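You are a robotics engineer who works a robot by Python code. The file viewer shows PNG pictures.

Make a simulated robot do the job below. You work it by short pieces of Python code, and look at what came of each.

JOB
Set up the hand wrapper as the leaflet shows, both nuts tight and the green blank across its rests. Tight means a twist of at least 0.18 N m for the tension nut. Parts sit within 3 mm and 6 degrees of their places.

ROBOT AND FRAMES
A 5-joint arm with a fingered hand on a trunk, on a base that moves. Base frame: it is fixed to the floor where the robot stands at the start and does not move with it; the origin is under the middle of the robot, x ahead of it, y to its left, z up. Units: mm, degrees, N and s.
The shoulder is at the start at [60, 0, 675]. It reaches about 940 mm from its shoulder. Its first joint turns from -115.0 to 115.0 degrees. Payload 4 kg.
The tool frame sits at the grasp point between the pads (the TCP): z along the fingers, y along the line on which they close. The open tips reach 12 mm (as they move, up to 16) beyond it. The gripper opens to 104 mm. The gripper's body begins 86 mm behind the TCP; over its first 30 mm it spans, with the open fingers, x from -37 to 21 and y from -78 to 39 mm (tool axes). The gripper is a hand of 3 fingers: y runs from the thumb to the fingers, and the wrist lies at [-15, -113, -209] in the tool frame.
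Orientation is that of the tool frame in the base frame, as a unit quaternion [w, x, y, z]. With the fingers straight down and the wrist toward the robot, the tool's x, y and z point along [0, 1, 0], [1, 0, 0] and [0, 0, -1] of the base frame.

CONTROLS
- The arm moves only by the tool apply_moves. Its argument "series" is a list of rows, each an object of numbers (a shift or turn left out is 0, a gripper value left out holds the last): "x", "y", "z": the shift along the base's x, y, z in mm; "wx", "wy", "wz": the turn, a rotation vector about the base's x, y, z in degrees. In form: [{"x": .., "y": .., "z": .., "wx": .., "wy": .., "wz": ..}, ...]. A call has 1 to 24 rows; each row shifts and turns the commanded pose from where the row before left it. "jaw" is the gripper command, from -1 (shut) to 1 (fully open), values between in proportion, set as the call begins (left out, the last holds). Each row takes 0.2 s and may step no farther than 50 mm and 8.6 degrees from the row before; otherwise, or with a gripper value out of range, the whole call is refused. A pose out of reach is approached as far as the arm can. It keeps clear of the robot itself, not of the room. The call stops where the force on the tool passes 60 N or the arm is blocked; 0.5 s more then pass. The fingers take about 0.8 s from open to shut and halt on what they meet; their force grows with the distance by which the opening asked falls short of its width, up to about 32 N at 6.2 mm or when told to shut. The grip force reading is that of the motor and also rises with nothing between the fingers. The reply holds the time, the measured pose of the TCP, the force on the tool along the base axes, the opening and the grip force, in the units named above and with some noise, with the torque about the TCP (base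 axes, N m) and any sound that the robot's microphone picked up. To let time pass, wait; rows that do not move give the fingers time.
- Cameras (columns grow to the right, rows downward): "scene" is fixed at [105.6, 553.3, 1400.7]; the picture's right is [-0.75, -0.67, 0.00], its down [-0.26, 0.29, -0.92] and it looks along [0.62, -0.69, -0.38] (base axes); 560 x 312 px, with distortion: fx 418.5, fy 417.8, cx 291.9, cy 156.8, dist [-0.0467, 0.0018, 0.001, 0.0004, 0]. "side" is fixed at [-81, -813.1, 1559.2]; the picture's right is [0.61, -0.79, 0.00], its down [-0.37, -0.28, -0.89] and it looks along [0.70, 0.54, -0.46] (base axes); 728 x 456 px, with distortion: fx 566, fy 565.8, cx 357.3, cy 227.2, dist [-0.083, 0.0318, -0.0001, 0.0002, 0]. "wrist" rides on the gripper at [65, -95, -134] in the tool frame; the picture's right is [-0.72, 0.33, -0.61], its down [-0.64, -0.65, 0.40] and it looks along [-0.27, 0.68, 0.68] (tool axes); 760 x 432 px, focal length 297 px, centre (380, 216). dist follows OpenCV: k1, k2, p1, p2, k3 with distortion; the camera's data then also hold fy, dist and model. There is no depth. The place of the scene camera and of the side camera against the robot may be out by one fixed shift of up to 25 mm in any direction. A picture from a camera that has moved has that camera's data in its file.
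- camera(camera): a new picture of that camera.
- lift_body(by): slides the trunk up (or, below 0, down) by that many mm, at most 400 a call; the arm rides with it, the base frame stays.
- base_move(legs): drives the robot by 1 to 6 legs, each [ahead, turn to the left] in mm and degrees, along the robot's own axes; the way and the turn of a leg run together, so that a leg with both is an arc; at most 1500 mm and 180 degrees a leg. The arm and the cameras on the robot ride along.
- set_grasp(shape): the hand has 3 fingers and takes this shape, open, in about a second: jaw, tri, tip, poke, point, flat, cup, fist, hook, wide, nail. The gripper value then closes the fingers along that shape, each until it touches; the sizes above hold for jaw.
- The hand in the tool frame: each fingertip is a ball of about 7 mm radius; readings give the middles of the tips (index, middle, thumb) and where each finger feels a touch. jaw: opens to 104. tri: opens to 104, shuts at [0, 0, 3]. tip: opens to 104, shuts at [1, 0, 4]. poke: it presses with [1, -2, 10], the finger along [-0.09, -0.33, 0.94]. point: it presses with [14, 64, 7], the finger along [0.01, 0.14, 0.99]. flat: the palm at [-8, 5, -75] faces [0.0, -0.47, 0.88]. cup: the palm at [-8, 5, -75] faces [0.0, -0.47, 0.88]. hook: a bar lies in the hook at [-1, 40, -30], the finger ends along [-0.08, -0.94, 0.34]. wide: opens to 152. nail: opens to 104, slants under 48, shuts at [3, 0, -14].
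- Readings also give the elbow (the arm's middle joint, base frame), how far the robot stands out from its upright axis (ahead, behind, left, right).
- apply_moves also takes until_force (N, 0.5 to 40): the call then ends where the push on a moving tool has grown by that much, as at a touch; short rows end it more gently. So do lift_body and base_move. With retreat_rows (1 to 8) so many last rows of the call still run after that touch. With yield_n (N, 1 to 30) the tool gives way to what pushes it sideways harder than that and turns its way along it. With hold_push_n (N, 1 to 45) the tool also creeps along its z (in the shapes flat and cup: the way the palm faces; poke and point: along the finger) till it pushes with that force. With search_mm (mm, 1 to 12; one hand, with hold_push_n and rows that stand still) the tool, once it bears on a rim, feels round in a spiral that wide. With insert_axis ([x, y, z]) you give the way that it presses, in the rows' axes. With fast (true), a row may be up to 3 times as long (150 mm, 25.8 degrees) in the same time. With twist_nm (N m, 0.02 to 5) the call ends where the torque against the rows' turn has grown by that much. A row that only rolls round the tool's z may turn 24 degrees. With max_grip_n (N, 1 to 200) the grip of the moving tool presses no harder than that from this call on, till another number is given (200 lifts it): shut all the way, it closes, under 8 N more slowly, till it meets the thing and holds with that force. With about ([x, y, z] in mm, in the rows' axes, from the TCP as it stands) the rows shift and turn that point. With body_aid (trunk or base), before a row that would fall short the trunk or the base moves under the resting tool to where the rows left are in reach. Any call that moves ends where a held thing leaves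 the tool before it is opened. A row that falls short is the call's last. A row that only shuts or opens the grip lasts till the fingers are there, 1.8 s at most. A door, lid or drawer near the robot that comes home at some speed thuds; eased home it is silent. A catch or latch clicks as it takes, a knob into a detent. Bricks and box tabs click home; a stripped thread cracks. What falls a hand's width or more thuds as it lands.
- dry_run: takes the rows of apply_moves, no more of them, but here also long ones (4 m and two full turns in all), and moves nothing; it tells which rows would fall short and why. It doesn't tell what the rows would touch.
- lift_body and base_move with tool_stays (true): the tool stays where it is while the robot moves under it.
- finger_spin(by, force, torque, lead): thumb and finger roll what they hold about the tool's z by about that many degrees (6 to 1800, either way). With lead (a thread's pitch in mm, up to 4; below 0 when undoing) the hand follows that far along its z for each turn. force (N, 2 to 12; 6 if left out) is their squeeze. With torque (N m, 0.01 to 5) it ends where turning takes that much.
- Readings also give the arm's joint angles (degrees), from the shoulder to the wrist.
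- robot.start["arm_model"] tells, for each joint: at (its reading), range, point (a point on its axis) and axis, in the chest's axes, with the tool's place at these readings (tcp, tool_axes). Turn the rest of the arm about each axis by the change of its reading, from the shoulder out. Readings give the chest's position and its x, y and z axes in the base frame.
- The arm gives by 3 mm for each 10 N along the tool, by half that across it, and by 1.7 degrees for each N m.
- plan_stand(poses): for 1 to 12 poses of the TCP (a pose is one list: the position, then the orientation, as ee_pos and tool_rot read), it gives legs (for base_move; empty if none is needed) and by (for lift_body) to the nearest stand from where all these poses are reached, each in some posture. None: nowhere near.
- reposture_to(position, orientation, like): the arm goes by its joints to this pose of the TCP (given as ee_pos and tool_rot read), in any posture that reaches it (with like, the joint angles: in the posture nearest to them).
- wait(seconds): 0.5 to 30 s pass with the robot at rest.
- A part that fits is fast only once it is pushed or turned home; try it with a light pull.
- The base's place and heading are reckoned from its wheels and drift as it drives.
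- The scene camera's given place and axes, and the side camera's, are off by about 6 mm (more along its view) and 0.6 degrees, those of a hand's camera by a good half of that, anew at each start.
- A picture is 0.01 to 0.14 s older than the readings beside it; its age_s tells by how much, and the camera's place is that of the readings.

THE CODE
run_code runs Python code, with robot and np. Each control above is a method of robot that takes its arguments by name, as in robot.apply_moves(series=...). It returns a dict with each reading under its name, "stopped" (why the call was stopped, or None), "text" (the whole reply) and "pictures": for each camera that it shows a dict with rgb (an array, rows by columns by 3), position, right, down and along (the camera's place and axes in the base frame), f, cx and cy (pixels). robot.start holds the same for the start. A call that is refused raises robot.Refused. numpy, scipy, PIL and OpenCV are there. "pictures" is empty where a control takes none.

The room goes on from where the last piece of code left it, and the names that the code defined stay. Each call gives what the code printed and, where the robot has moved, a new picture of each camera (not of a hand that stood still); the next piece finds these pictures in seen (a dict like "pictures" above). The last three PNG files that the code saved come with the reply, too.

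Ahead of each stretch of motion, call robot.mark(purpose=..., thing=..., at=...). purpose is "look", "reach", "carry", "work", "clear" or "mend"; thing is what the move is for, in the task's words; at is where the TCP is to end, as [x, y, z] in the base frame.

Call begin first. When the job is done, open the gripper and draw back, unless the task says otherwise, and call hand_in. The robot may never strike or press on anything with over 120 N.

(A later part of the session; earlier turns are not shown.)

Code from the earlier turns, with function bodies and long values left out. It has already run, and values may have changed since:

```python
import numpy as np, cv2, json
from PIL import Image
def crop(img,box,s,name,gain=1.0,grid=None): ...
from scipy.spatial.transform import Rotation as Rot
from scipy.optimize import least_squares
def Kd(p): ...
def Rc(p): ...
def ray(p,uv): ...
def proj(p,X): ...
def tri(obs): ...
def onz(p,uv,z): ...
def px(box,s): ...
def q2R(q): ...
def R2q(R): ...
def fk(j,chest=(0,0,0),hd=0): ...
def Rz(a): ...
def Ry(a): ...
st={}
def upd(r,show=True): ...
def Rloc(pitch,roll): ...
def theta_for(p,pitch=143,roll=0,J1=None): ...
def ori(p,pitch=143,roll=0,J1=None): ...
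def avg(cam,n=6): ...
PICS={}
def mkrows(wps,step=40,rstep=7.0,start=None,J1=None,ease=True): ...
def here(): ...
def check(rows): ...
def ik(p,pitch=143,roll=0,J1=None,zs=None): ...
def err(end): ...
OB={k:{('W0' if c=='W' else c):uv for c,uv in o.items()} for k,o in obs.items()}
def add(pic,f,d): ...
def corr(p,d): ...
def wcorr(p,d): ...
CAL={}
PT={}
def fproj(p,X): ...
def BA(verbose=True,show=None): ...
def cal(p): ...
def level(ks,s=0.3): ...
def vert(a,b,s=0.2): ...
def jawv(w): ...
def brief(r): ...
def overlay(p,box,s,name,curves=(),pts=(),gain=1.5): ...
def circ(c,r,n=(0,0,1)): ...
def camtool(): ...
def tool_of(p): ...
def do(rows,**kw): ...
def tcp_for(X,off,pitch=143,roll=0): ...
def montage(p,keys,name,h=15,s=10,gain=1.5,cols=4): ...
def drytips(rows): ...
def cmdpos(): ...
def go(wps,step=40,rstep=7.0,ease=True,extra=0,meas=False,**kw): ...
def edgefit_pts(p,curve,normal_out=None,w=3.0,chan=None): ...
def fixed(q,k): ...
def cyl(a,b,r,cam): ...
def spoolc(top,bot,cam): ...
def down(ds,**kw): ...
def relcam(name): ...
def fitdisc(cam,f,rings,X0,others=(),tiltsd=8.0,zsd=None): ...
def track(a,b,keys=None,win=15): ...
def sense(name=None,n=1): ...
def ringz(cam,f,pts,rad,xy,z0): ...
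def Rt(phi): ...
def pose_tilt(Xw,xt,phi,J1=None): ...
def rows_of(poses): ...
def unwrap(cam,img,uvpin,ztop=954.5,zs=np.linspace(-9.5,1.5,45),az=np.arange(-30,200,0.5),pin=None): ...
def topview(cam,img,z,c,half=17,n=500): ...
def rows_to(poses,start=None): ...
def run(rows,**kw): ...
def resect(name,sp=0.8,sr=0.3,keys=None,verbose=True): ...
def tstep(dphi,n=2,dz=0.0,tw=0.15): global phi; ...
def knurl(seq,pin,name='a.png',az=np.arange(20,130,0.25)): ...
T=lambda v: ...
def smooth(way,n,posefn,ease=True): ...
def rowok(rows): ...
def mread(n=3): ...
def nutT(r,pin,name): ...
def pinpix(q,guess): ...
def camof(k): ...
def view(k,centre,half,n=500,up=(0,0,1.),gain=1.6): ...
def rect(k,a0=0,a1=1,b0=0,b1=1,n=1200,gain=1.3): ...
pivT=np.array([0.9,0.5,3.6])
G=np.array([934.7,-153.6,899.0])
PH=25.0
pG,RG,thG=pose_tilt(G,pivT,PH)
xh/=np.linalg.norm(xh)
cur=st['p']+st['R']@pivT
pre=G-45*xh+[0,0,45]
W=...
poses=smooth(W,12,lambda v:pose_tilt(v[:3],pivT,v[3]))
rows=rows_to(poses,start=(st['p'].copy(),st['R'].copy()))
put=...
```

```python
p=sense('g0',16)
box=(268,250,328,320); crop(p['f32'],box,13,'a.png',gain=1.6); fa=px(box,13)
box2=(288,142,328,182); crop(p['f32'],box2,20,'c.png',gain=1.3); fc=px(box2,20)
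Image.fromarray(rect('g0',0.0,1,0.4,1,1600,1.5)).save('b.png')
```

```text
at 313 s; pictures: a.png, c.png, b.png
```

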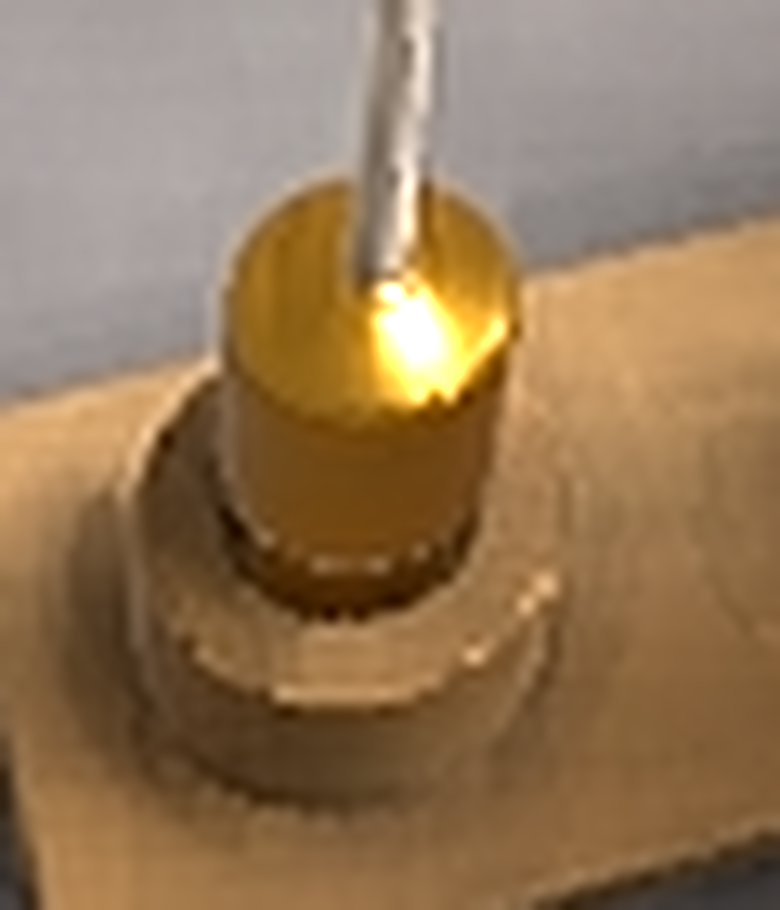

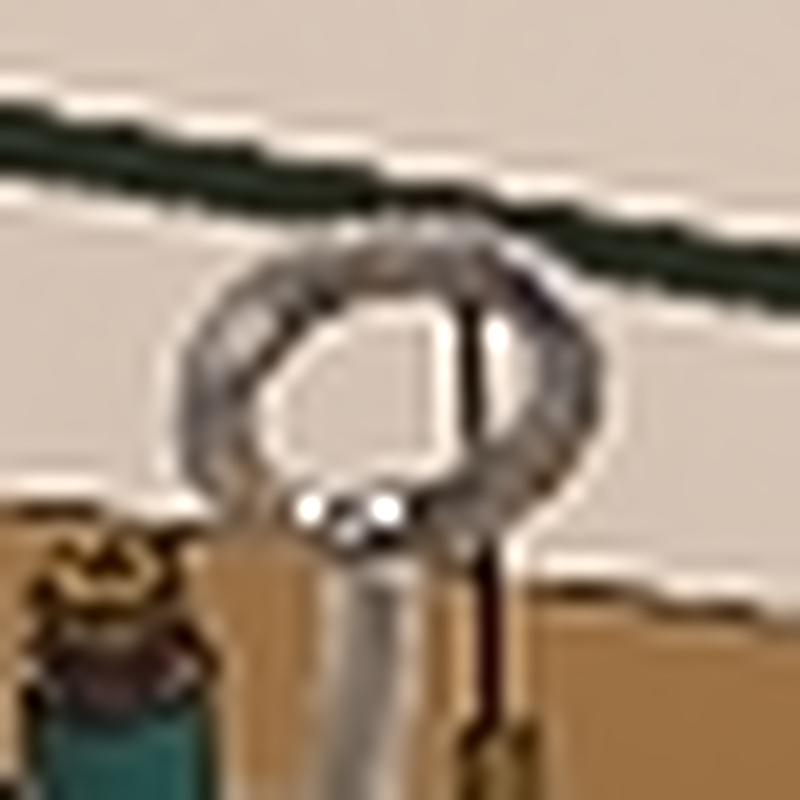

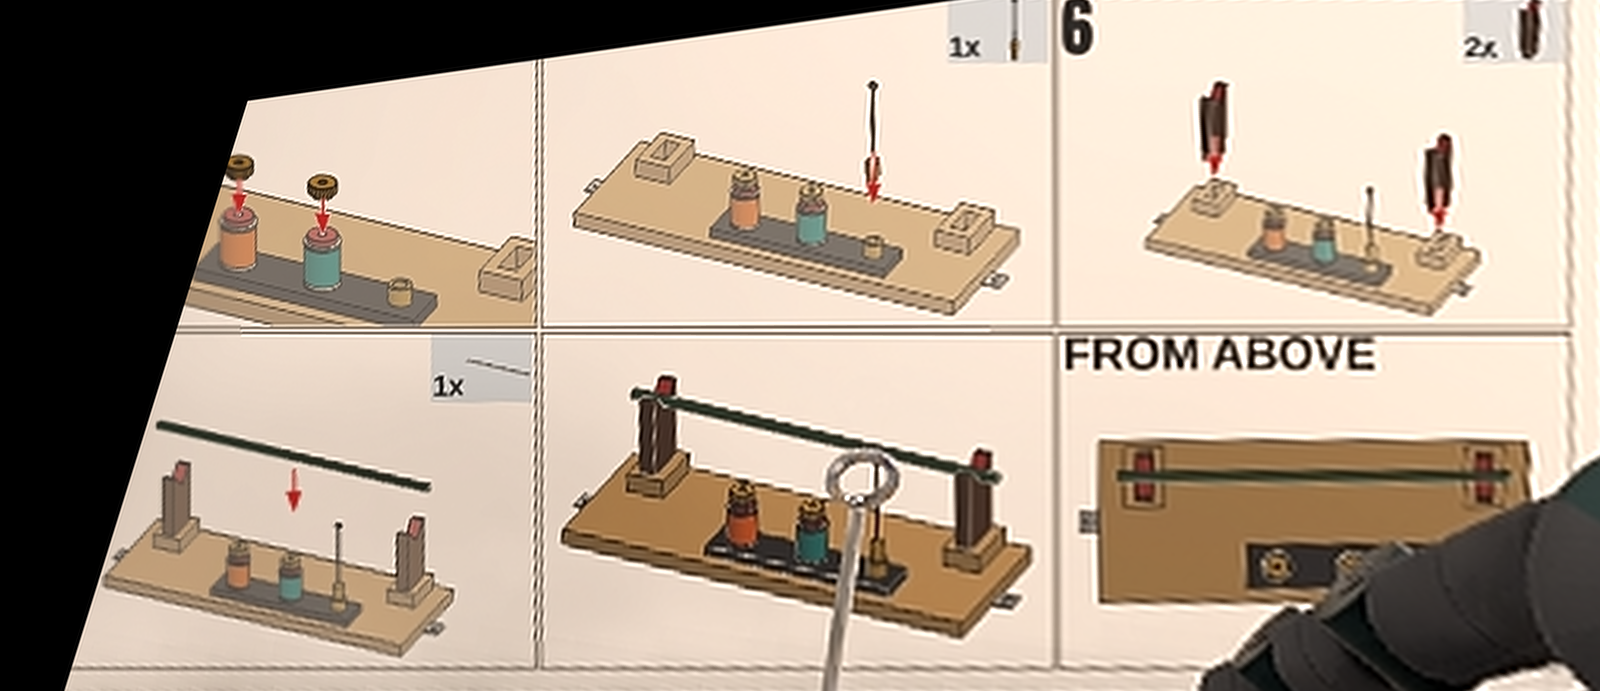

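```python
put('g0',trFL=(596,131),blankL=(833,120))
OB['guidering']['g0']=tuple(fc(390,385))
t,R=resect('g0',keys=['trFL','blankL','guidering'])
c=camof('g0')
top=[(226,320),(240,245),(290,190),(345,174),(460,198),(505,250),(521,305),(500,360),(440,405),(370,421),(300,412),(250,375)]
for z in(905,906.8,909):
    P=np.array([onz(c,fa(*q),z) for q in top]); A=np.c_[2*P[:,:2],np.ones(len(P))]; s_=np.linalg.lstsq(A,(P[:,:2]**2).sum(1),rcond=None)[0]
    print(z,s_[:2],np.sqrt(s_[2]+s_[:2]@s_[:2]))
ringpts=[(400,262),(300,288),(230,350),(212,430),(250,492),(345,520),(450,505),(530,455),(570,385),(545,315),(480,272)]
def fitring(c,uv,X0,psi0):
    def res(x):
        n=np.array([np.cos(np.radians(x[3])),np.sin(np.radians(x[3])),0]); r=[]
        for q in uv:
            o,v=ray(c,q); P=o+v*((x[:3]-o)@n)/(v@n); r.append((np.linalg.norm(P-x[:3])-x[4])/0.1)
        return np.r_[r,(x[:3]-X0)/1.5]
    s_=least_squares(res,np.r_[X0,psi0,4.0]); print('ring',s_.x,'sd',np.sqrt(np.diag(np.linalg.inv(s_.jac.T@s_.jac))),'rms',np.sqrt(np.mean(s_.fun**2))); return s_.x
for ps in(-5,-70): fitring(c,[fc(*q) for q in ringpts],PT['guidering'],ps)
gx=PT['guidetop'][:2]
overlay(c,box,13,'a.png',curves=[circ(np.r_[gx,z],rr) for z,rr in((906,7.5),(885,7.5),(881,6.0),(881,12.5),(865,12.5))],pts=[PT['guidetop']])
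```

```text
g0 corr [ 0.18  0.55 -0.61 -0.3   0.   -0.26] tcp true [ 899.36 -185.92  943.58] true-read [-0.18 -0.51 -0.21] maxres 0.7
905 [ 934.02 -153.62] 7.522744640262036
906.8 [ 933.12 -153.19] 7.451212551324954
909 [ 932.02 -152.66] 7.363784442640459
ring [ 934.36 -153.27 1004.76   -9.13    3.86] sd [1.03 0.49 0.97 1.35 0.05] rms 0.7857398985475225
ring [ 934.36 -153.27 1004.76   -9.13    3.86] sd [1.03 0.49 0.97 1.35 0.05] rms 0.7857398985896997
at 313 s; pictures: a.png
```

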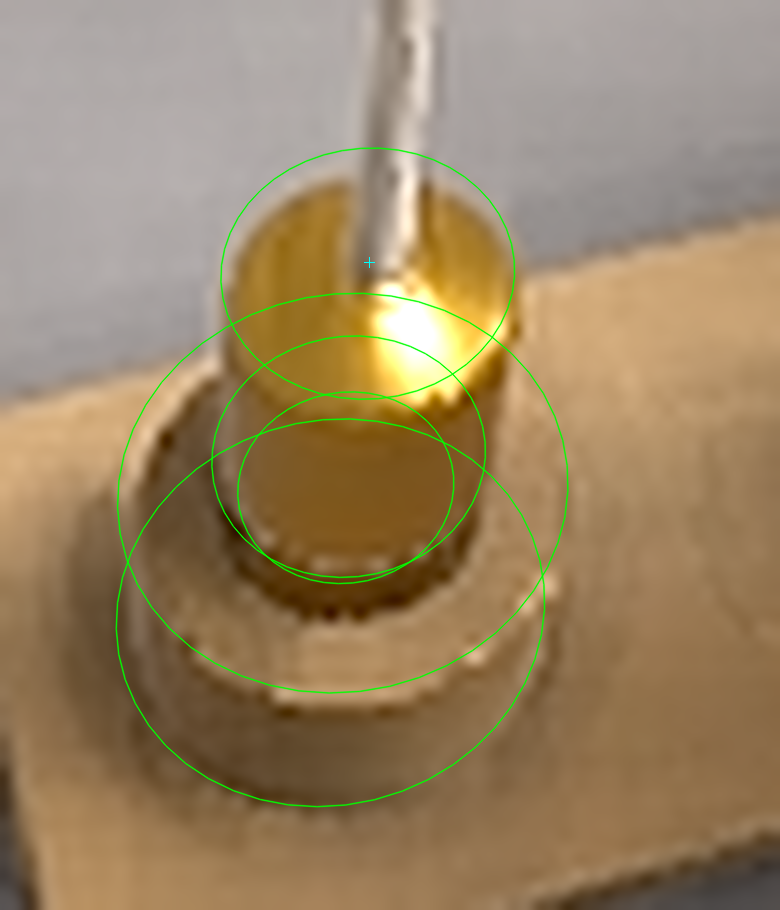

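```python
G=np.array([934.6,-153.8,896.5])
cur=t+R@pivT; print(cur)
W=[np.r_[cur,PH],np.r_[G-22*xh+[0,0,36],PH],np.r_[G-5*xh+[0,0,24],PH],np.r_[G+[0,0,14],PH]]
poses=smooth(W,6,lambda v:pose_tilt(v[:3],pivT,v[3]))
rows=rows_to(poses,start=(t.copy(),st['R'].copy()))
if rowok(rows):
    r=run(rows,jaw=jawv(34))
    p=sense('g1',8); c=cal(p)
    put=montage(c,['guidetop','guidering','trFL','blankL'],'b.png',cols=4,h=25,s=6)
```

```text
[ 901.47 -184.83  940.68]
n 6 max step 11.9 mm 0.8 deg
t: 316.7 | ee_pos: [933.7, -154.1, 912.9] | tool_rot: [-0.079, 0.906, 0.363, 0.203] | ft_force: [-0.4, 0.0, -0.1] | moment: [0.01, 0.0, -0.01] | grip_width: 35.1 | finger_force: 0.0 | fingertips: [[-0.7, 20.8, 3.2], [-9.1, -3.8, -47.9], [-0.3, -24.7, 3.3]] | joint angles: [17.0, 26.7, 0.0, 101.3, 0.0, 8.2, 37.7]
tcp [ 934.15 -154.48  913.02]
at 317 s; pictures: scene, wrist, side, b.png
```

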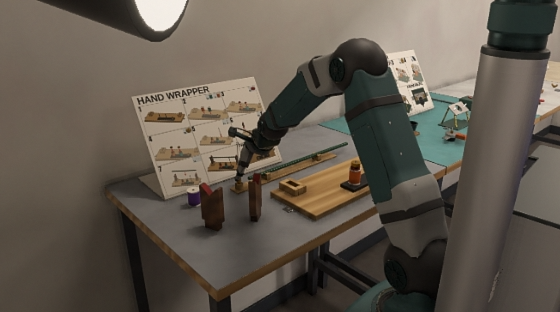

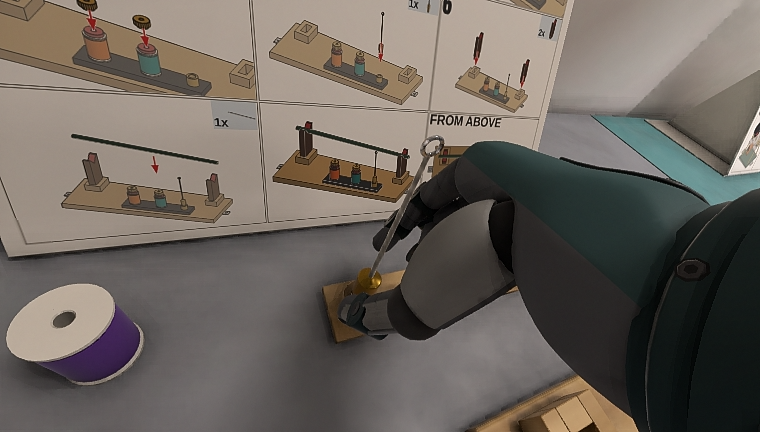

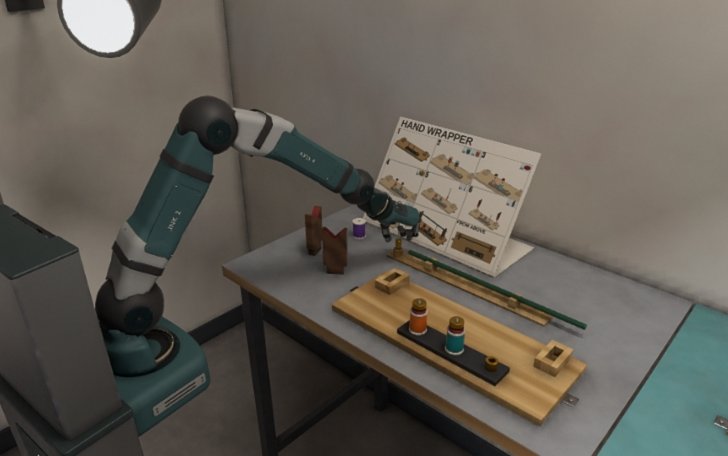

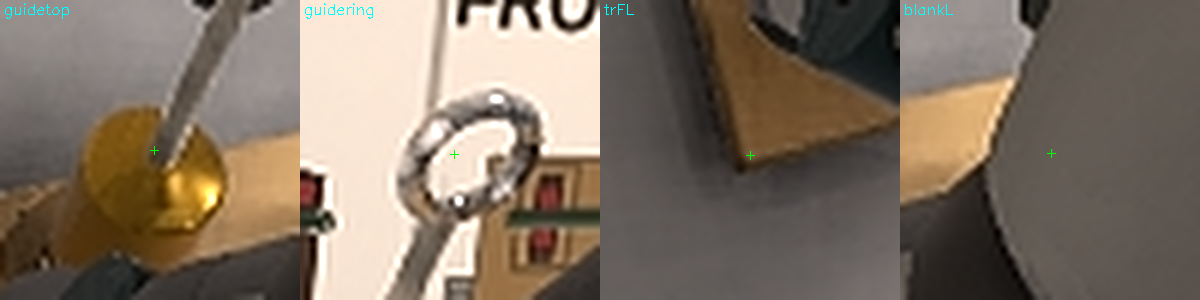

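```python
put('g1',trFL=(743,162),guidering=(470,155))
box=(350,258,392,300); crop(p['f32'],box,20,'a.png',gain=1.8); fb=px(box,20)
put('g1',guidetop=(153,170)); OB['grim']={'g1':OB['guidetop'].pop('g1'),'g0':tuple(fa(373,297))}
def miniBA(pics,free,fixedk,sp=0.8,sr=0.3,X0=None,extra=None):
    base=[cal(PICS[n]) for n in pics]; n=len(pics)
    x0=np.r_[np.zeros(6*n),np.ravel([ (X0 or PT)[k] for k in free])]
    def res(x):
        r=[]; P={k:x[6*n+3*i:6*n+3*i+3] for i,k in enumerate(free)}; P.update({k:PT[k] for k in fixedk})
        for i,nm in enumerate(pics):
            c=wcorr(base[i],x[6*i:6*i+6]); r+=[x[6*i:6*i+3]/sp,x[6*i+3:6*i+6]/sr]
            for k in P:
                if nm in OB.get(k,{}): r.append((fproj(c,P[k])-OB[k][nm])/(0.4 if k in free else 0.8))
        if extra: r.append(np.atleast_1d(extra(P)))
        return np.concatenate(r)
    s_=least_squares(res,x0,loss='soft_l1',f_scale=2.0); x=s_.x; sd=np.sqrt(np.diag(np.linalg.pinv(s_.jac.T@s_.jac)))
    for i,k in enumerate(free): PT[k]=x[6*n+3*i:6*n+3*i+3].copy(); print(k,PT[k],'sd',sd[6*n+3*i:6*n+3*i+3])
    out={}
    for i,nm in enumerate(pics):
        p0=base[i]; c=wcorr(p0,x[6*i:6*i+6]); CAL[nm]=c; D=Rot.from_rotvec(np.radians(x[6*i+3:6*i+6])).as_matrix()
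        out[nm]=(c['position']+D@(p0['tcp']-p0['position']),D@p0['toolR'])
        print(nm,'corr',x[6*i:6*i+6],'tcp',out[nm][0],'res',{k:np.round(fproj(c,PT[k])-OB[k][nm],1).tolist() for k in list(free)+list(fixedk) if nm in OB.get(k,{})})
    return out
PT['grim']=np.array([934.6,-153.8,904.0])
o=miniBA(['g0','g1'],['grim','guidering','trFL'],['blankL'],extra=lambda P:np.r_[(P['grim'][:2]-P['guidering'][:2])/0.5,(P['trFL']-[916.04,-132.46,864.9])/1.0])
t,R=o['g1']; print('plug rim in cam-tool',R.T@(PT['grim']-t))
```

```text
grim [ 932.71 -153.22  907.14] sd [1.25 0.89 2.44]
guidering [ 932.78 -153.11 1006.44] sd [1.27 0.92 1.13]
trFL [ 915.47 -132.34  864.6 ] sd [0.59 0.53 0.97]
g0 corr [-0.2  -0.35 -0.18 -0.07 -0.   -0.2 ] tcp [ 899.09 -186.15  943.7 ] res {'grim': [-0.0, -0.1], 'guidering': [0.0, 0.1], 'trFL': [-0.1, -0.1], 'blankL': [0.5, 0.3]}
g1 corr [-0.08 -0.18  0.28 -0.14  0.08 -0.02] tcp [ 933.84 -155.05  913.38] res {'grim': [-0.0, 0.1], 'guidering': [0.0, -0.0], 'trFL': [0.1, -0.0]}
plug rim in cam-tool [-2.22 -2.14  5.84]
at 317 s; pictures: a.png
```

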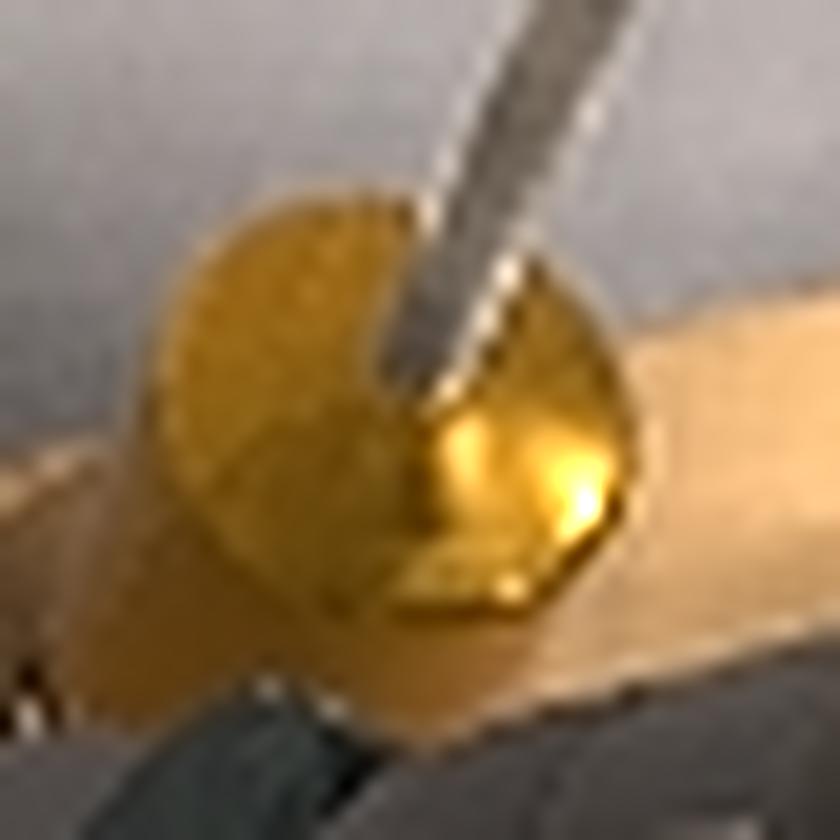

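```python
OB['grim']['g1']=tuple(fb(397,405))
o=miniBA(['g0','g1'],['grim','guidering','trFL'],['blankL'],extra=lambda P:np.r_[(P['grim'][:2]-P['guidering'][:2])/0.5,(P['trFL']-[916.04,-132.46,864.9])/1.0,(P['grim'][2]-905.5)/2])
t,R=o['g1']; G=np.r_[PT['grim'][:2],897.8]
d=G-(t+R@pivT); print(d, d@xh)
rows=[dict(x=float(d[0]*f),y=float(d[1]*f),z=float(d[2]*g)) for f,g in zip([0.6,0.4,0],[0.35,0.45,0.2])]
r=run(rows,until_force=3)
p=sense('g2',8); c=cal(p)
put=montage(c,['grim','guidering','trFL','purple'],'b.png',cols=4,h=25,s=6)
```

```text
grim [ 933.03 -153.5   906.46] sd [0.92 0.7  1.6 ]
guidering [ 933.17 -153.37 1006.07] sd [0.96 0.74 0.84]
trFL [ 915.56 -132.3   864.45] sd [0.58 0.52 0.98]
g0 corr [-0.22 -0.38 -0.16 -0.05 -0.01 -0.24] tcp [ 899.05 -186.17  943.72] res {'grim': [0.1, -0.1], 'guidering': [0.0, 0.1], 'trFL': [-0.2, -0.0], 'blankL': [0.5, 0.3]}
g1 corr [-0.07 -0.14  0.2  -0.12  0.07  0.02] tcp [ 933.93 -154.92  913.29] res {'grim': [-0.2, 0.1], 'guidering': [0.0, -0.0], 'trFL': [0.2, -0.0]}
[ -2.94   0.18 -12.61] -1.999818623819553
t: 317.8 | ee_pos: [932.0, -154.0, 901.8] | tool_rot: [-0.079, 0.906, 0.364, 0.202] | ft_force: [-1.1, 0.4, -0.3] | moment: [-0.02, 0.0, -0.03] | grip_width: 35.5 | finger_force: 0.0 | fingertips: [[0.0, 24.0, 3.4], [-9.8, -4.3, -46.9], [-0.3, -24.7, 3.3]] | joint angles: [17.1, 27.4, 0.0, 102.6, 0.0, 6.3, 37.7]
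tcp [ 931.4  -154.52  901.59]
at 318 s; pictures: scene, wrist, side, b.png
```

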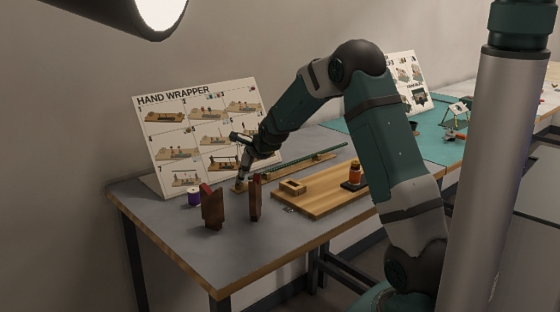

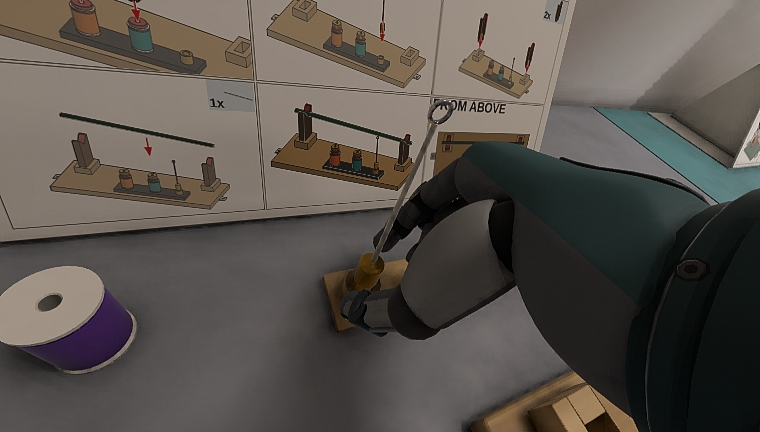

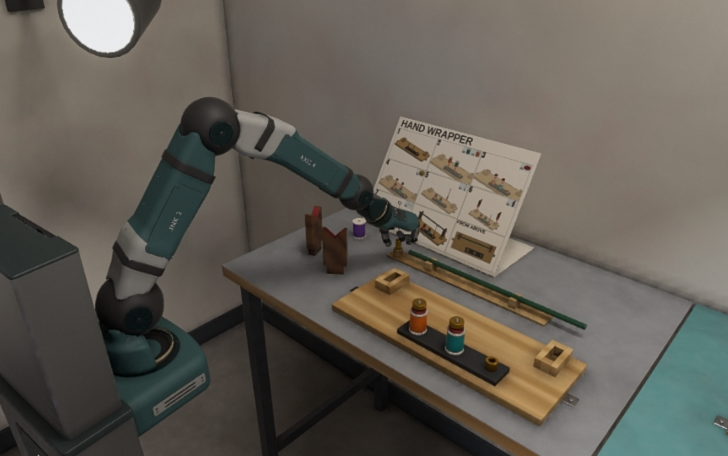

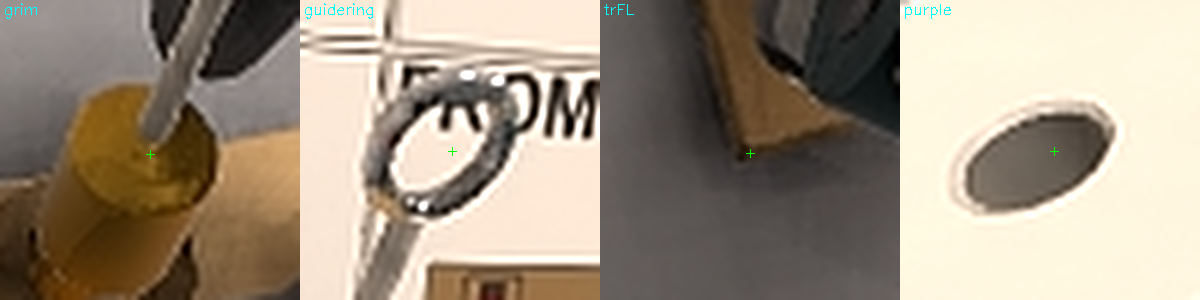

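```python
put('g2',grim=(143,148),guidering=(441,144),trFL=(744,151))
o=miniBA(['g0','g1','g2'],['grim','guidering','trFL'],['blankL'],extra=lambda P:np.r_[(P['grim'][:2]-P['guidering'][:2])/0.5,(P['trFL']-[916.04,-132.46,864.9])/1.0,(P['grim'][2]-905.5)/2])
t,R=o['g2']; e=np.r_[PT['grim'][:2],0]-np.r_[(t+R@pivT)[:2],0]; print('err along xh',e@xh,'along y',e@R[:,1],'pinch z',(t+R@pivT)[2])
robot.mark(purpose='reach',thing='thread guide',at=[float(v) for v in st['p']])
ex=float(e@xh)
if abs(ex)<1.5:
    if abs(ex)>0.35: r=do([dict(x=float(ex*xh[0]),y=float(ex*xh[1]))])
    r=do([dict(x=0.0)],jaw=-1,max_grip_n=9)
    p=sense('g3',8); c=cal(p)
    put=montage(c,['grim','guidering','trFL','purple'],'b.png',cols=4,h=25,s=6)
```

```text
grim [ 933.24 -153.46  906.4 ] sd [0.83 0.67 1.44]
guidering [ 933.38 -153.35 1006.01] sd [0.86 0.71 0.7 ]
trFL [ 915.59 -132.24  864.43] sd [0.55 0.5  0.97]
g0 corr [-0.18 -0.33 -0.07 -0.05 -0.01 -0.21] tcp [ 899.12 -186.1   943.8 ] res {'grim': [0.1, -0.2], 'guidering': [0.0, 0.1], 'trFL': [-0.2, 0.0], 'blankL': [0.6, 0.4]}
g1 corr [ 0.01 -0.08  0.22 -0.13  0.08  0.07] tcp [ 934.04 -154.83  913.31] res {'grim': [-0.2, -0.0], 'guidering': [0.0, -0.0], 'trFL': [0.2, 0.1]}
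g2 corr [-0.28 -0.22 -0.12 -0.03  0.04 -0.13] tcp [ 930.85 -154.97  901.46] res {'grim': [0.0, 0.2], 'guidering': [0.0, -0.0], 'trFL': [-0.0, -0.1]}
err along xh 0.4381486179831624 along y 0.04661858966676409 pinch z 898.5779449502709
t: 318.0 | ee_pos: [932.1, -153.9, 901.8] | tool_rot: [-0.079, 0.906, 0.364, 0.202] | ft_force: [-0.2, 0.1, -0.2] | moment: [-0.03, 0.0, -0.02] | grip_width: 35.5 | finger_force: 0.2 | fingertips: [[0.0, 24.0, 3.4], [-9.8, -4.3, -46.9], [-0.3, -24.7, 3.3]] | joint angles: [17.1, 27.4, 0.0, 102.5, 0.0, 6.3, 37.7]
tcp [ 931.45 -154.48  901.6 ]
t: 320.1 | ee_pos: [932.1, -153.9, 901.6] | tool_rot: [-0.079, 0.906, 0.364, 0.202] | ft_force: [-0.9, 0.5, -1.2] | mean force: [0.0, 0.05, 0.08] | moment: [-0.02, -0.02, -0.01] | grip_width: 12.8 | finger_force: 8.9 | fingertips: [[0.8, 10.8, 4.1], [-8.8, -2.5, -52.7], [-0.7, -12.9, 2.8]] | touch: [[0.9, 7.4, 2.8], -, [1.4, -7.5, 2.3]] | joint angles: [17.1, 27.4, 0.0, 102.5, 0.0, 6.3, 37.7]
tcp [ 931.5  -154.48  901.45]
at 320 s; pictures: scene, wrist, side, b.png
```

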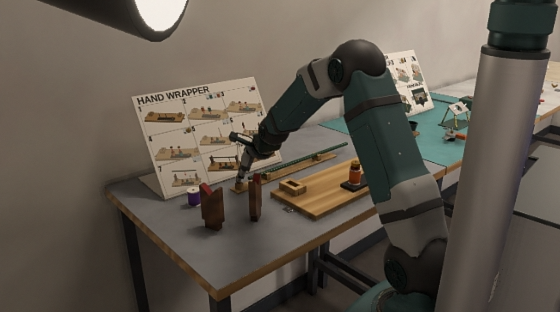

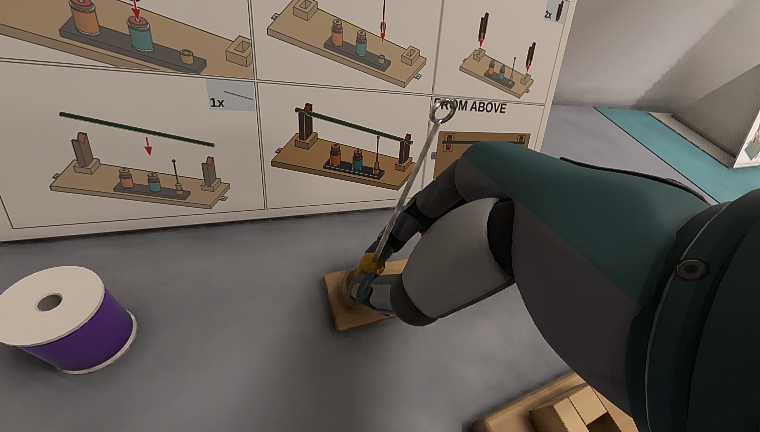

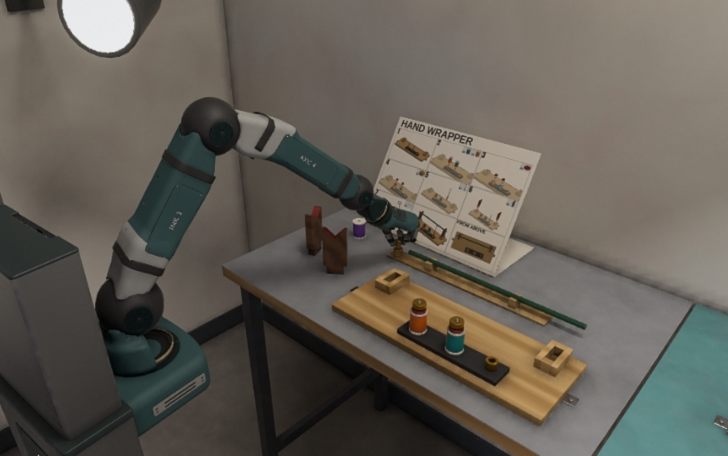

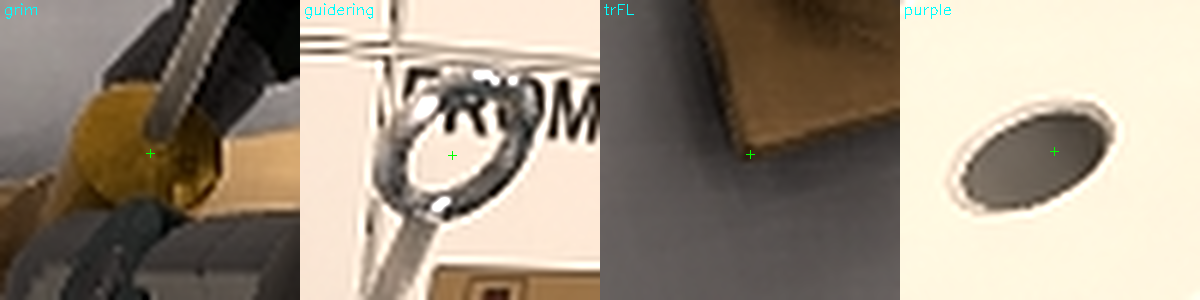

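```python
S_=np.r_[PT['sock'][:2],907.9]
robot.mark(purpose='carry',thing='thread guide',at=[float(v) for v in pose_tilt(S_+[0,0,13],pivT,PH)[0]])
r=do([dict(z=4.0),dict(z=7.0),dict(z=10.0),dict(z=12.0)],until_force=5)
p=sense('g4',8)
crop(p['f32'],(310,90,470,350),4,'a.png',gain=1.8)
```

```text
t: 321.9 | ee_pos: [931.8, -155.2, 934.3] | tool_rot: [-0.079, 0.906, 0.364, 0.202] | ft_force: [-0.8, -0.5, -0.9] | moment: [0.01, 0.03, 0.0] | grip_width: 12.4 | finger_force: 8.4 | fingertips: [[0.8, 10.8, 4.1], [-8.9, -2.3, -57.6], [0.3, -13.3, 2.6]] | touch: [[0.4, 6.8, 2.9], -, [1.1, -7.8, 3.1]] | joint angles: [17.1, 24.5, 0.0, 100.9, 0.0, 10.8, 37.7]
tcp [ 931.36 -154.96  934.21]
at 322 s; pictures: scene, wrist, side, a.png
```

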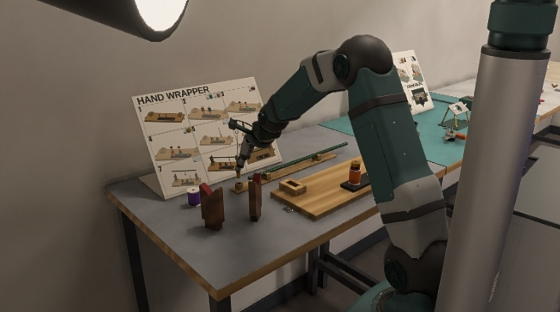

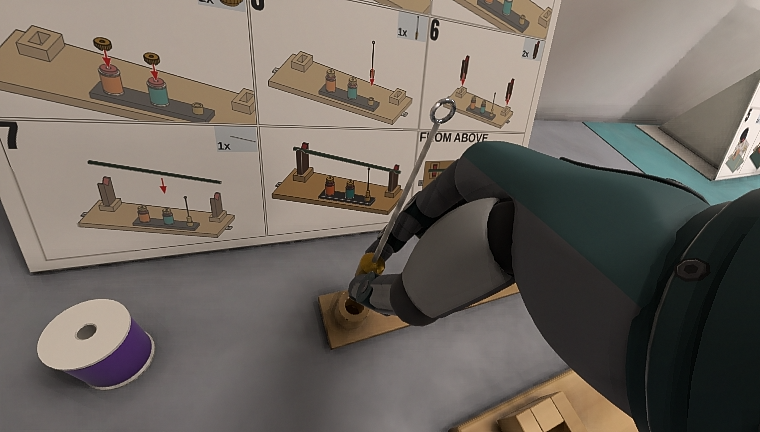

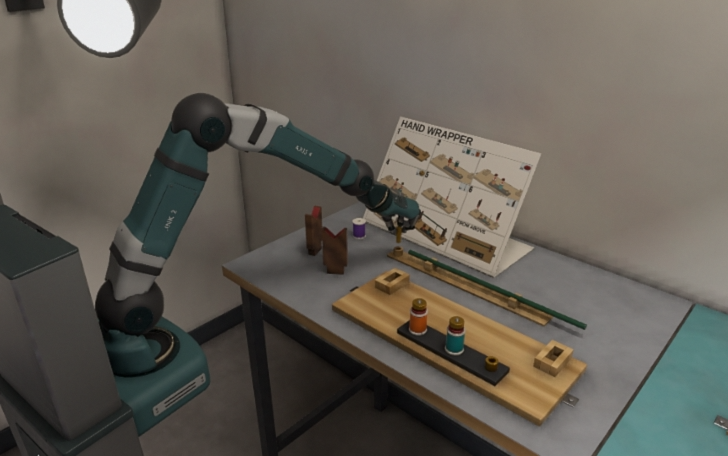

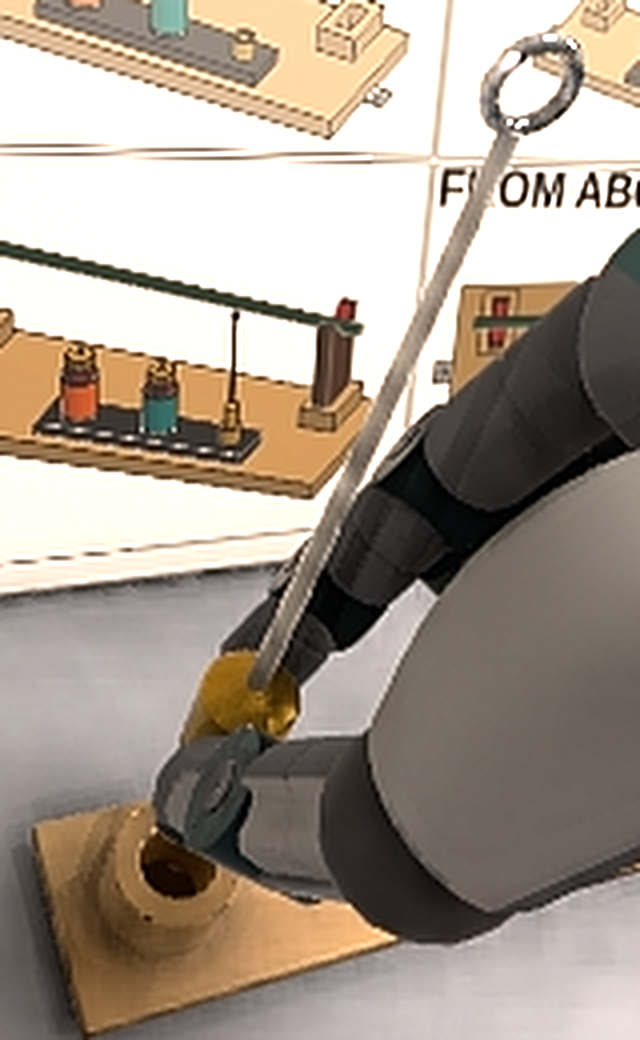

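```python
cur=st['p']+st['R']@pivT
hov=S_+[0,0,33.5+9]
W=[np.r_[cur,PH],np.r_[cur+[-6,-8,16],PH],np.r_[870,-290,968,PH],np.r_[790,-440,970,PH],np.r_[715,-515,965,PH],np.r_[hov+[8,-1,6],PH],np.r_[hov,PH]]
poses=smooth(W,16,lambda v:pose_tilt(v[:3],pivT,v[3]))
rows=rows_to(poses,start=(st['p'].copy(),st['R'].copy()))
if rowok(rows):
    r=run(rows)
    p=sense('g5',12); c=cal(p)
    put=montage(c,['pin1','pin2','sock','plBR','plFR','mortR','blankR','bFR'],'b.png',cols=4,h=20,s=7)
    crop(p['f32'],(310,90,470,350),4,'a.png',gain=1.8)
```

```text
n 16 max step 38.9 mm 3.5 deg
t: 325.6 | ee_pos: [663.1, -526.5, 952.9] | tool_rot: [-0.002, 0.976, 0.007, 0.217] | ft_force: [0.0, 0.3, 0.0] | moment: [0.04, 0.01, 0.01] | grip_width: 12.4 | finger_force: 8.8 | fingertips: [[0.8, 10.8, 4.1], [-8.9, -2.3, -57.6], [1.1, -13.3, 3.1]] | touch: [[0.9, 7.6, 2.9], -, [1.4, -8.5, 2.5]] | joint angles: [59.7, 22.5, 0.0, 100.3, 0.0, 13.6, 37.9]
tcp [ 662.23 -527.53  954.11]
at 326 s; pictures: scene, wrist, side, b.png, a.png
```

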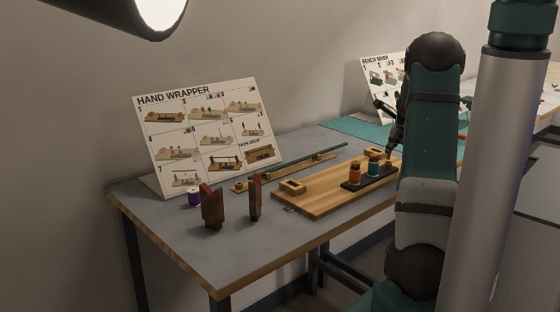

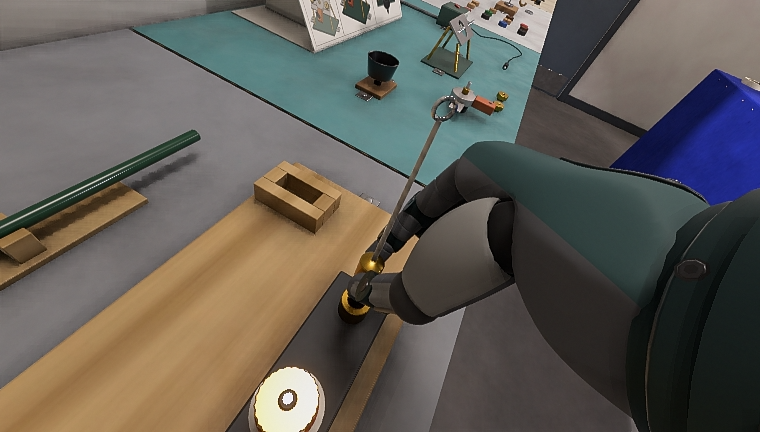

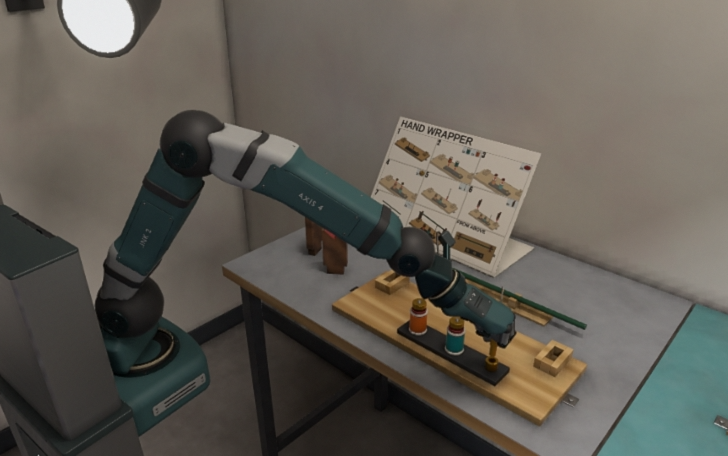

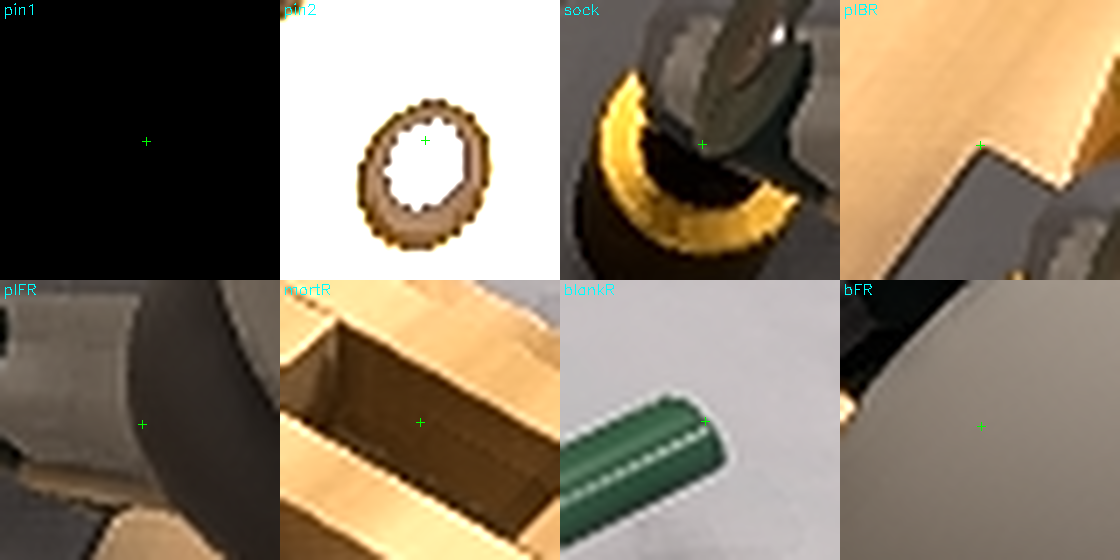

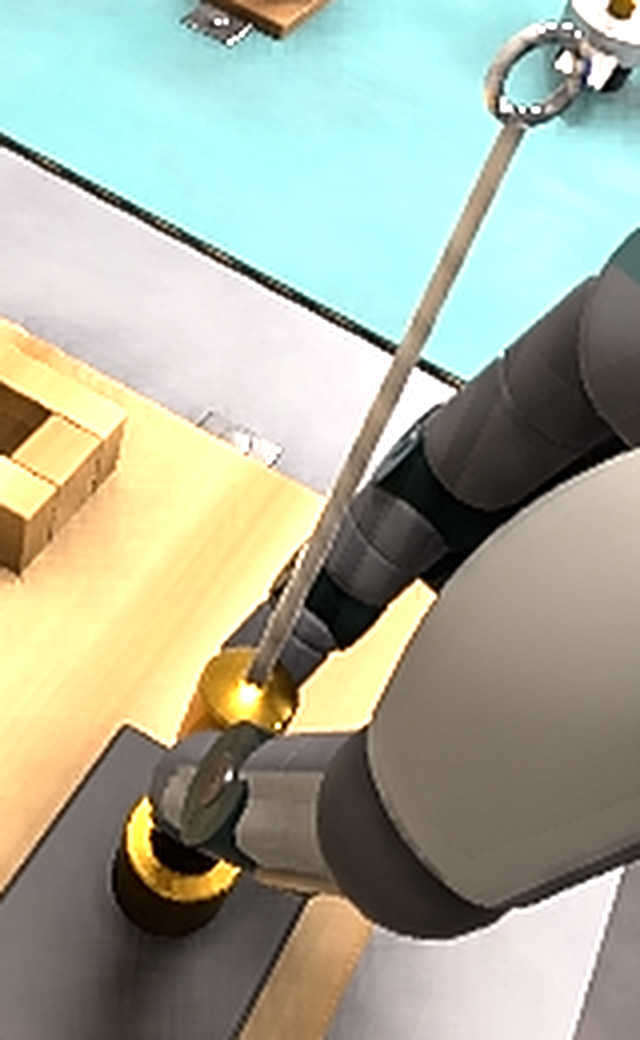

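```python
box=(332,246,392,326); crop(p['f32'],box,12,'a.png',gain=1.7); fa=px(box,12)
box2=(424,88,466,130); crop(p['f32'],box2,20,'c.png',gain=1.2); fc=px(box2,20)
qs=avg('side',24); cS=fixed(qs,'S'); box3=(472,325,516,380)
overlay(cS,box3,16,'b.png',curves=[circ(S_,10.0)],pts=[S_],gain=1.8); fs=px(box3,16)
print(fproj(cS,S_), np.linalg.norm(S_-cS['position']))
```

```text
[491.05 359.56] 1033.702695487227
at 326 s; pictures: a.png, c.png, b.png
```

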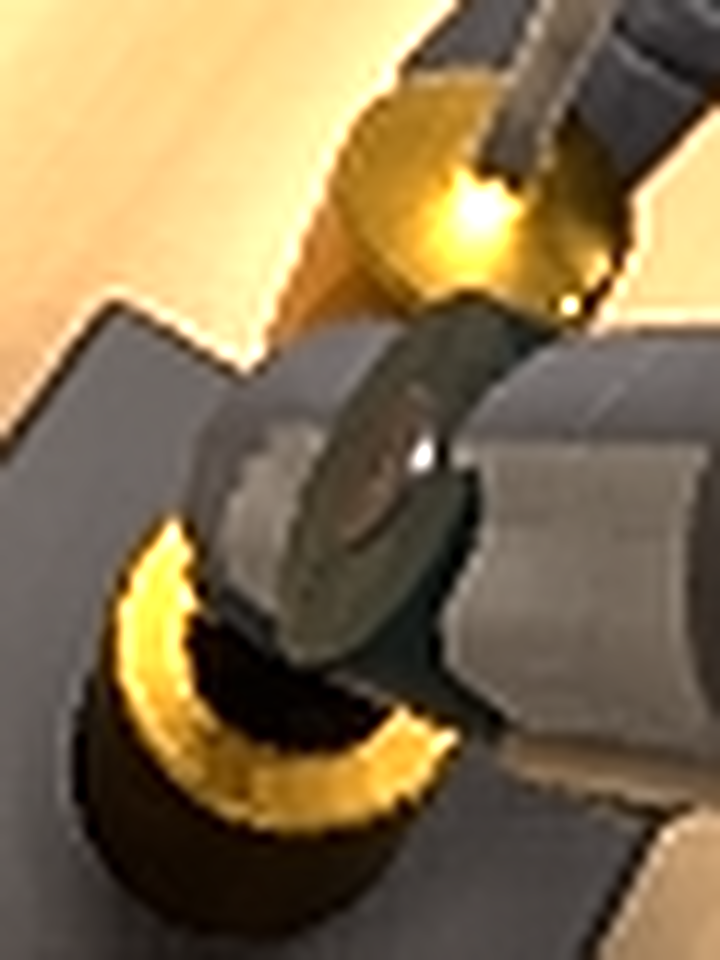

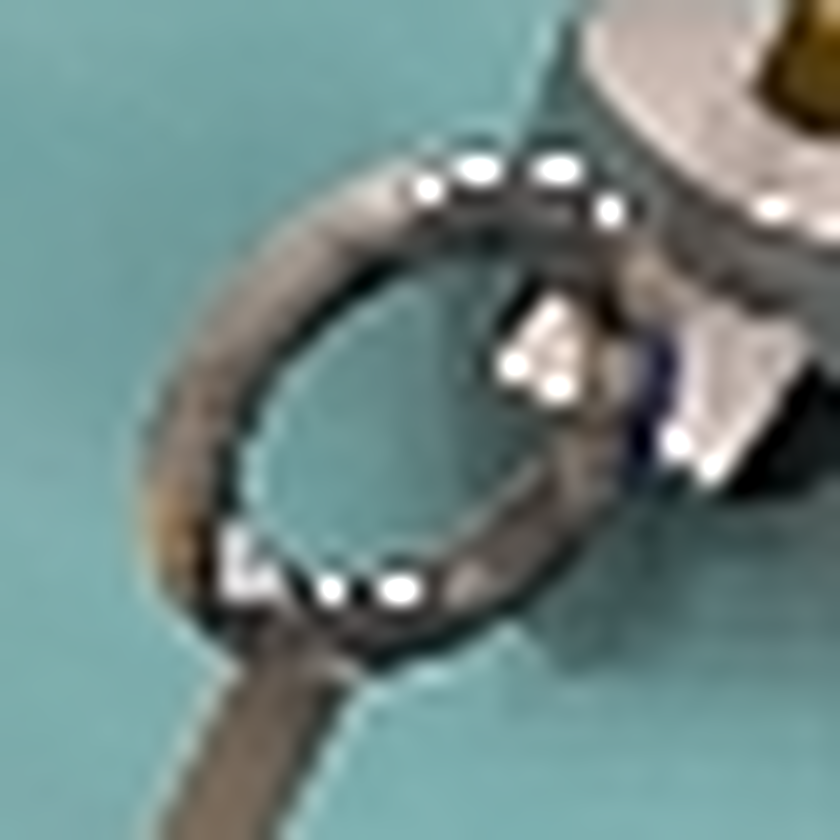

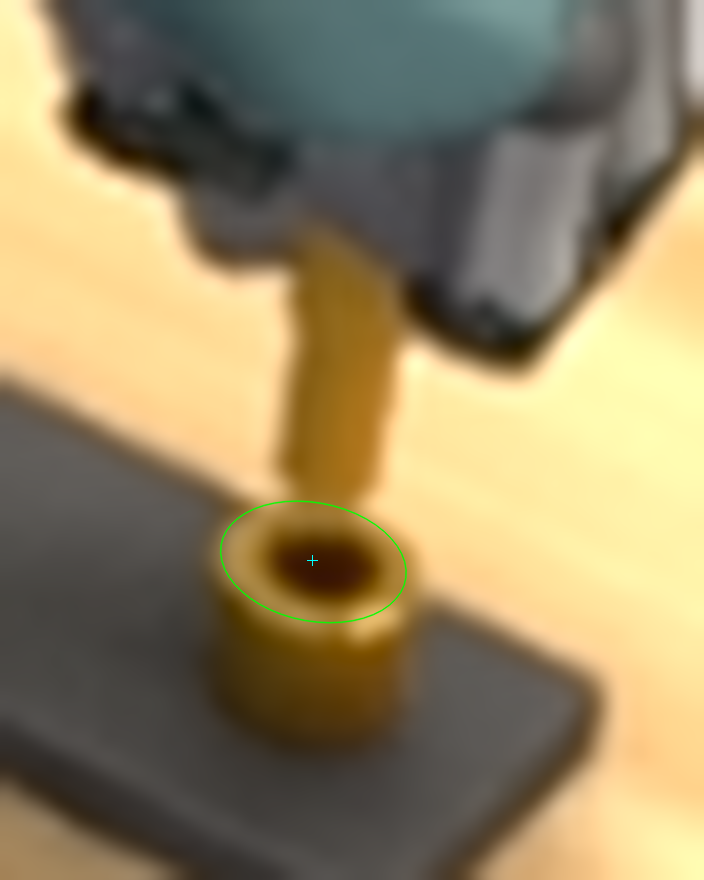

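```python
put('g5',pin2=(427,165),plBR=(983,147))
c=cal(p)
outer=[(175,518),(130,580),(115,650),(130,730),(175,790),(240,825),(320,830),(400,800),(455,740)]
inner=[(197,600),(188,650),(205,705),(250,745),(310,757),(360,742),(398,708)]
def circfit(c,uvs,z):
    Ps=[np.array([onz(c,q,z) for q in uv]) for uv in uvs]
    def res(x): return np.concatenate([np.linalg.norm(P[:,:2]-x[:2],axis=1)-x[2+i] for i,P in enumerate(Ps)])
    s_=least_squares(res,np.r_[Ps[0][:,:2].mean(0),[8.0]*len(Ps)]); return s_.x
x=circfit(c,[[fa(*q) for q in outer],[fa(*q) for q in inner]],907.9); print(x)
OB['sock']['g5']=tuple(fproj(c,np.r_[x[:2],907.9]))
t,R=resect('g5'); c=camof('g5')
x=circfit(c,[[fa(*q) for q in outer],[fa(*q) for q in inner]],907.9); Sk=np.r_[x[:2],907.9]; print('socket',x)
rim=[(335,190),(350,130),(390,90),(450,72),(590,135),(625,190),(628,250),(600,305),(400,305),(355,255)]
# guide model: rim centre, tilt; ring 99.6 above
def gres(v,side=True):
    top=v[:3]; ax=np.r_[v[3],v[4],1]; ax=ax/np.linalg.norm(ax); r=[]
    for q in rim:
        o_,w=ray(c,fa(*q)); P=o_+w*((top-o_)@ax)/(w@ax); r.append((np.linalg.norm(P-top)-7.5)/0.2)
    r+=list((fproj(c,top+99.6*ax)-fc(412,405))/0.5)
    pin=top-7.8*ax; r.append(((pin-t)@R[:,1]-0.8)/0.8); r.append((pin[2]-(t+R@pivT)[2])/0.8)
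    if side:
        sh=np.array(fs(322,566))-fproj(cS,Sk)
        for uv in ((328,470),(335,400),(345,290)):
            o_,w=ray(cS,np.array(fs(*uv))-sh); n=np.cross(w,ax); n/=np.linalg.norm(n); r.append(((top-o_)@n)/0.4)
    return np.array(r)
for side in(False,True):
    s_=least_squares(gres,np.r_[Sk[:2],958,0,0],args=(side,)); v=s_.x; ax=np.r_[v[3],v[4],1]; ax/=np.linalg.norm(ax)
    tip=v[:3]-41.5*ax; print('top',v[:3],'tilt deg',np.degrees(v[3:5]),'tip-socket',tip-Sk,'sd',np.sqrt(np.diag(np.linalg.inv(s_.jac.T@s_.jac))),'res',np.round(s_.fun[-7:],1))
rp=[(400,205),(290,280),(205,390),(180,500),(215,585),(320,625),(440,600),(550,520),(625,410),(640,300),(590,215),(500,190)]
fitring(c,[fc(*q) for q in rp],v[:3]+99.6*ax,-48)
```

```text
[ 664.16 -528.89   10.88    6.53]
g5 corr [ 0.65 -1.52 -0.52  0.19 -0.04 -0.17] tcp true [ 662.72 -528.56  953.27] true-read [ 0.48 -1.02 -0.84] maxres 0.3
socket [ 664.67 -529.36   10.83    6.51]
top [ 665.51 -529.72  958.39] tilt deg [-0.4  -2.22] tip-socket [1.12 1.25 9.02] sd [0.08 0.35 0.5  0.   0.01] res [ 0.5  0.4 -0.2  0.   0.1  0.1  0.3]
top [ 665.45 -528.97  959.35] tilt deg [-0.37 -1.51] tip-socket [1.04 1.49 9.97] sd [0.08 0.29 0.43 0.   0.01] res [ 0.2 -0.5 -0.7  1.5 -0.5  0.8  3. ]
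ring [ 664.75 -531.47 1058.72  -51.98    4.17] sd [0.03 1.36 0.63 1.19 0.07] rms 0.28452212191647896
at 326 s; pictures: none, as the robot has not moved
```

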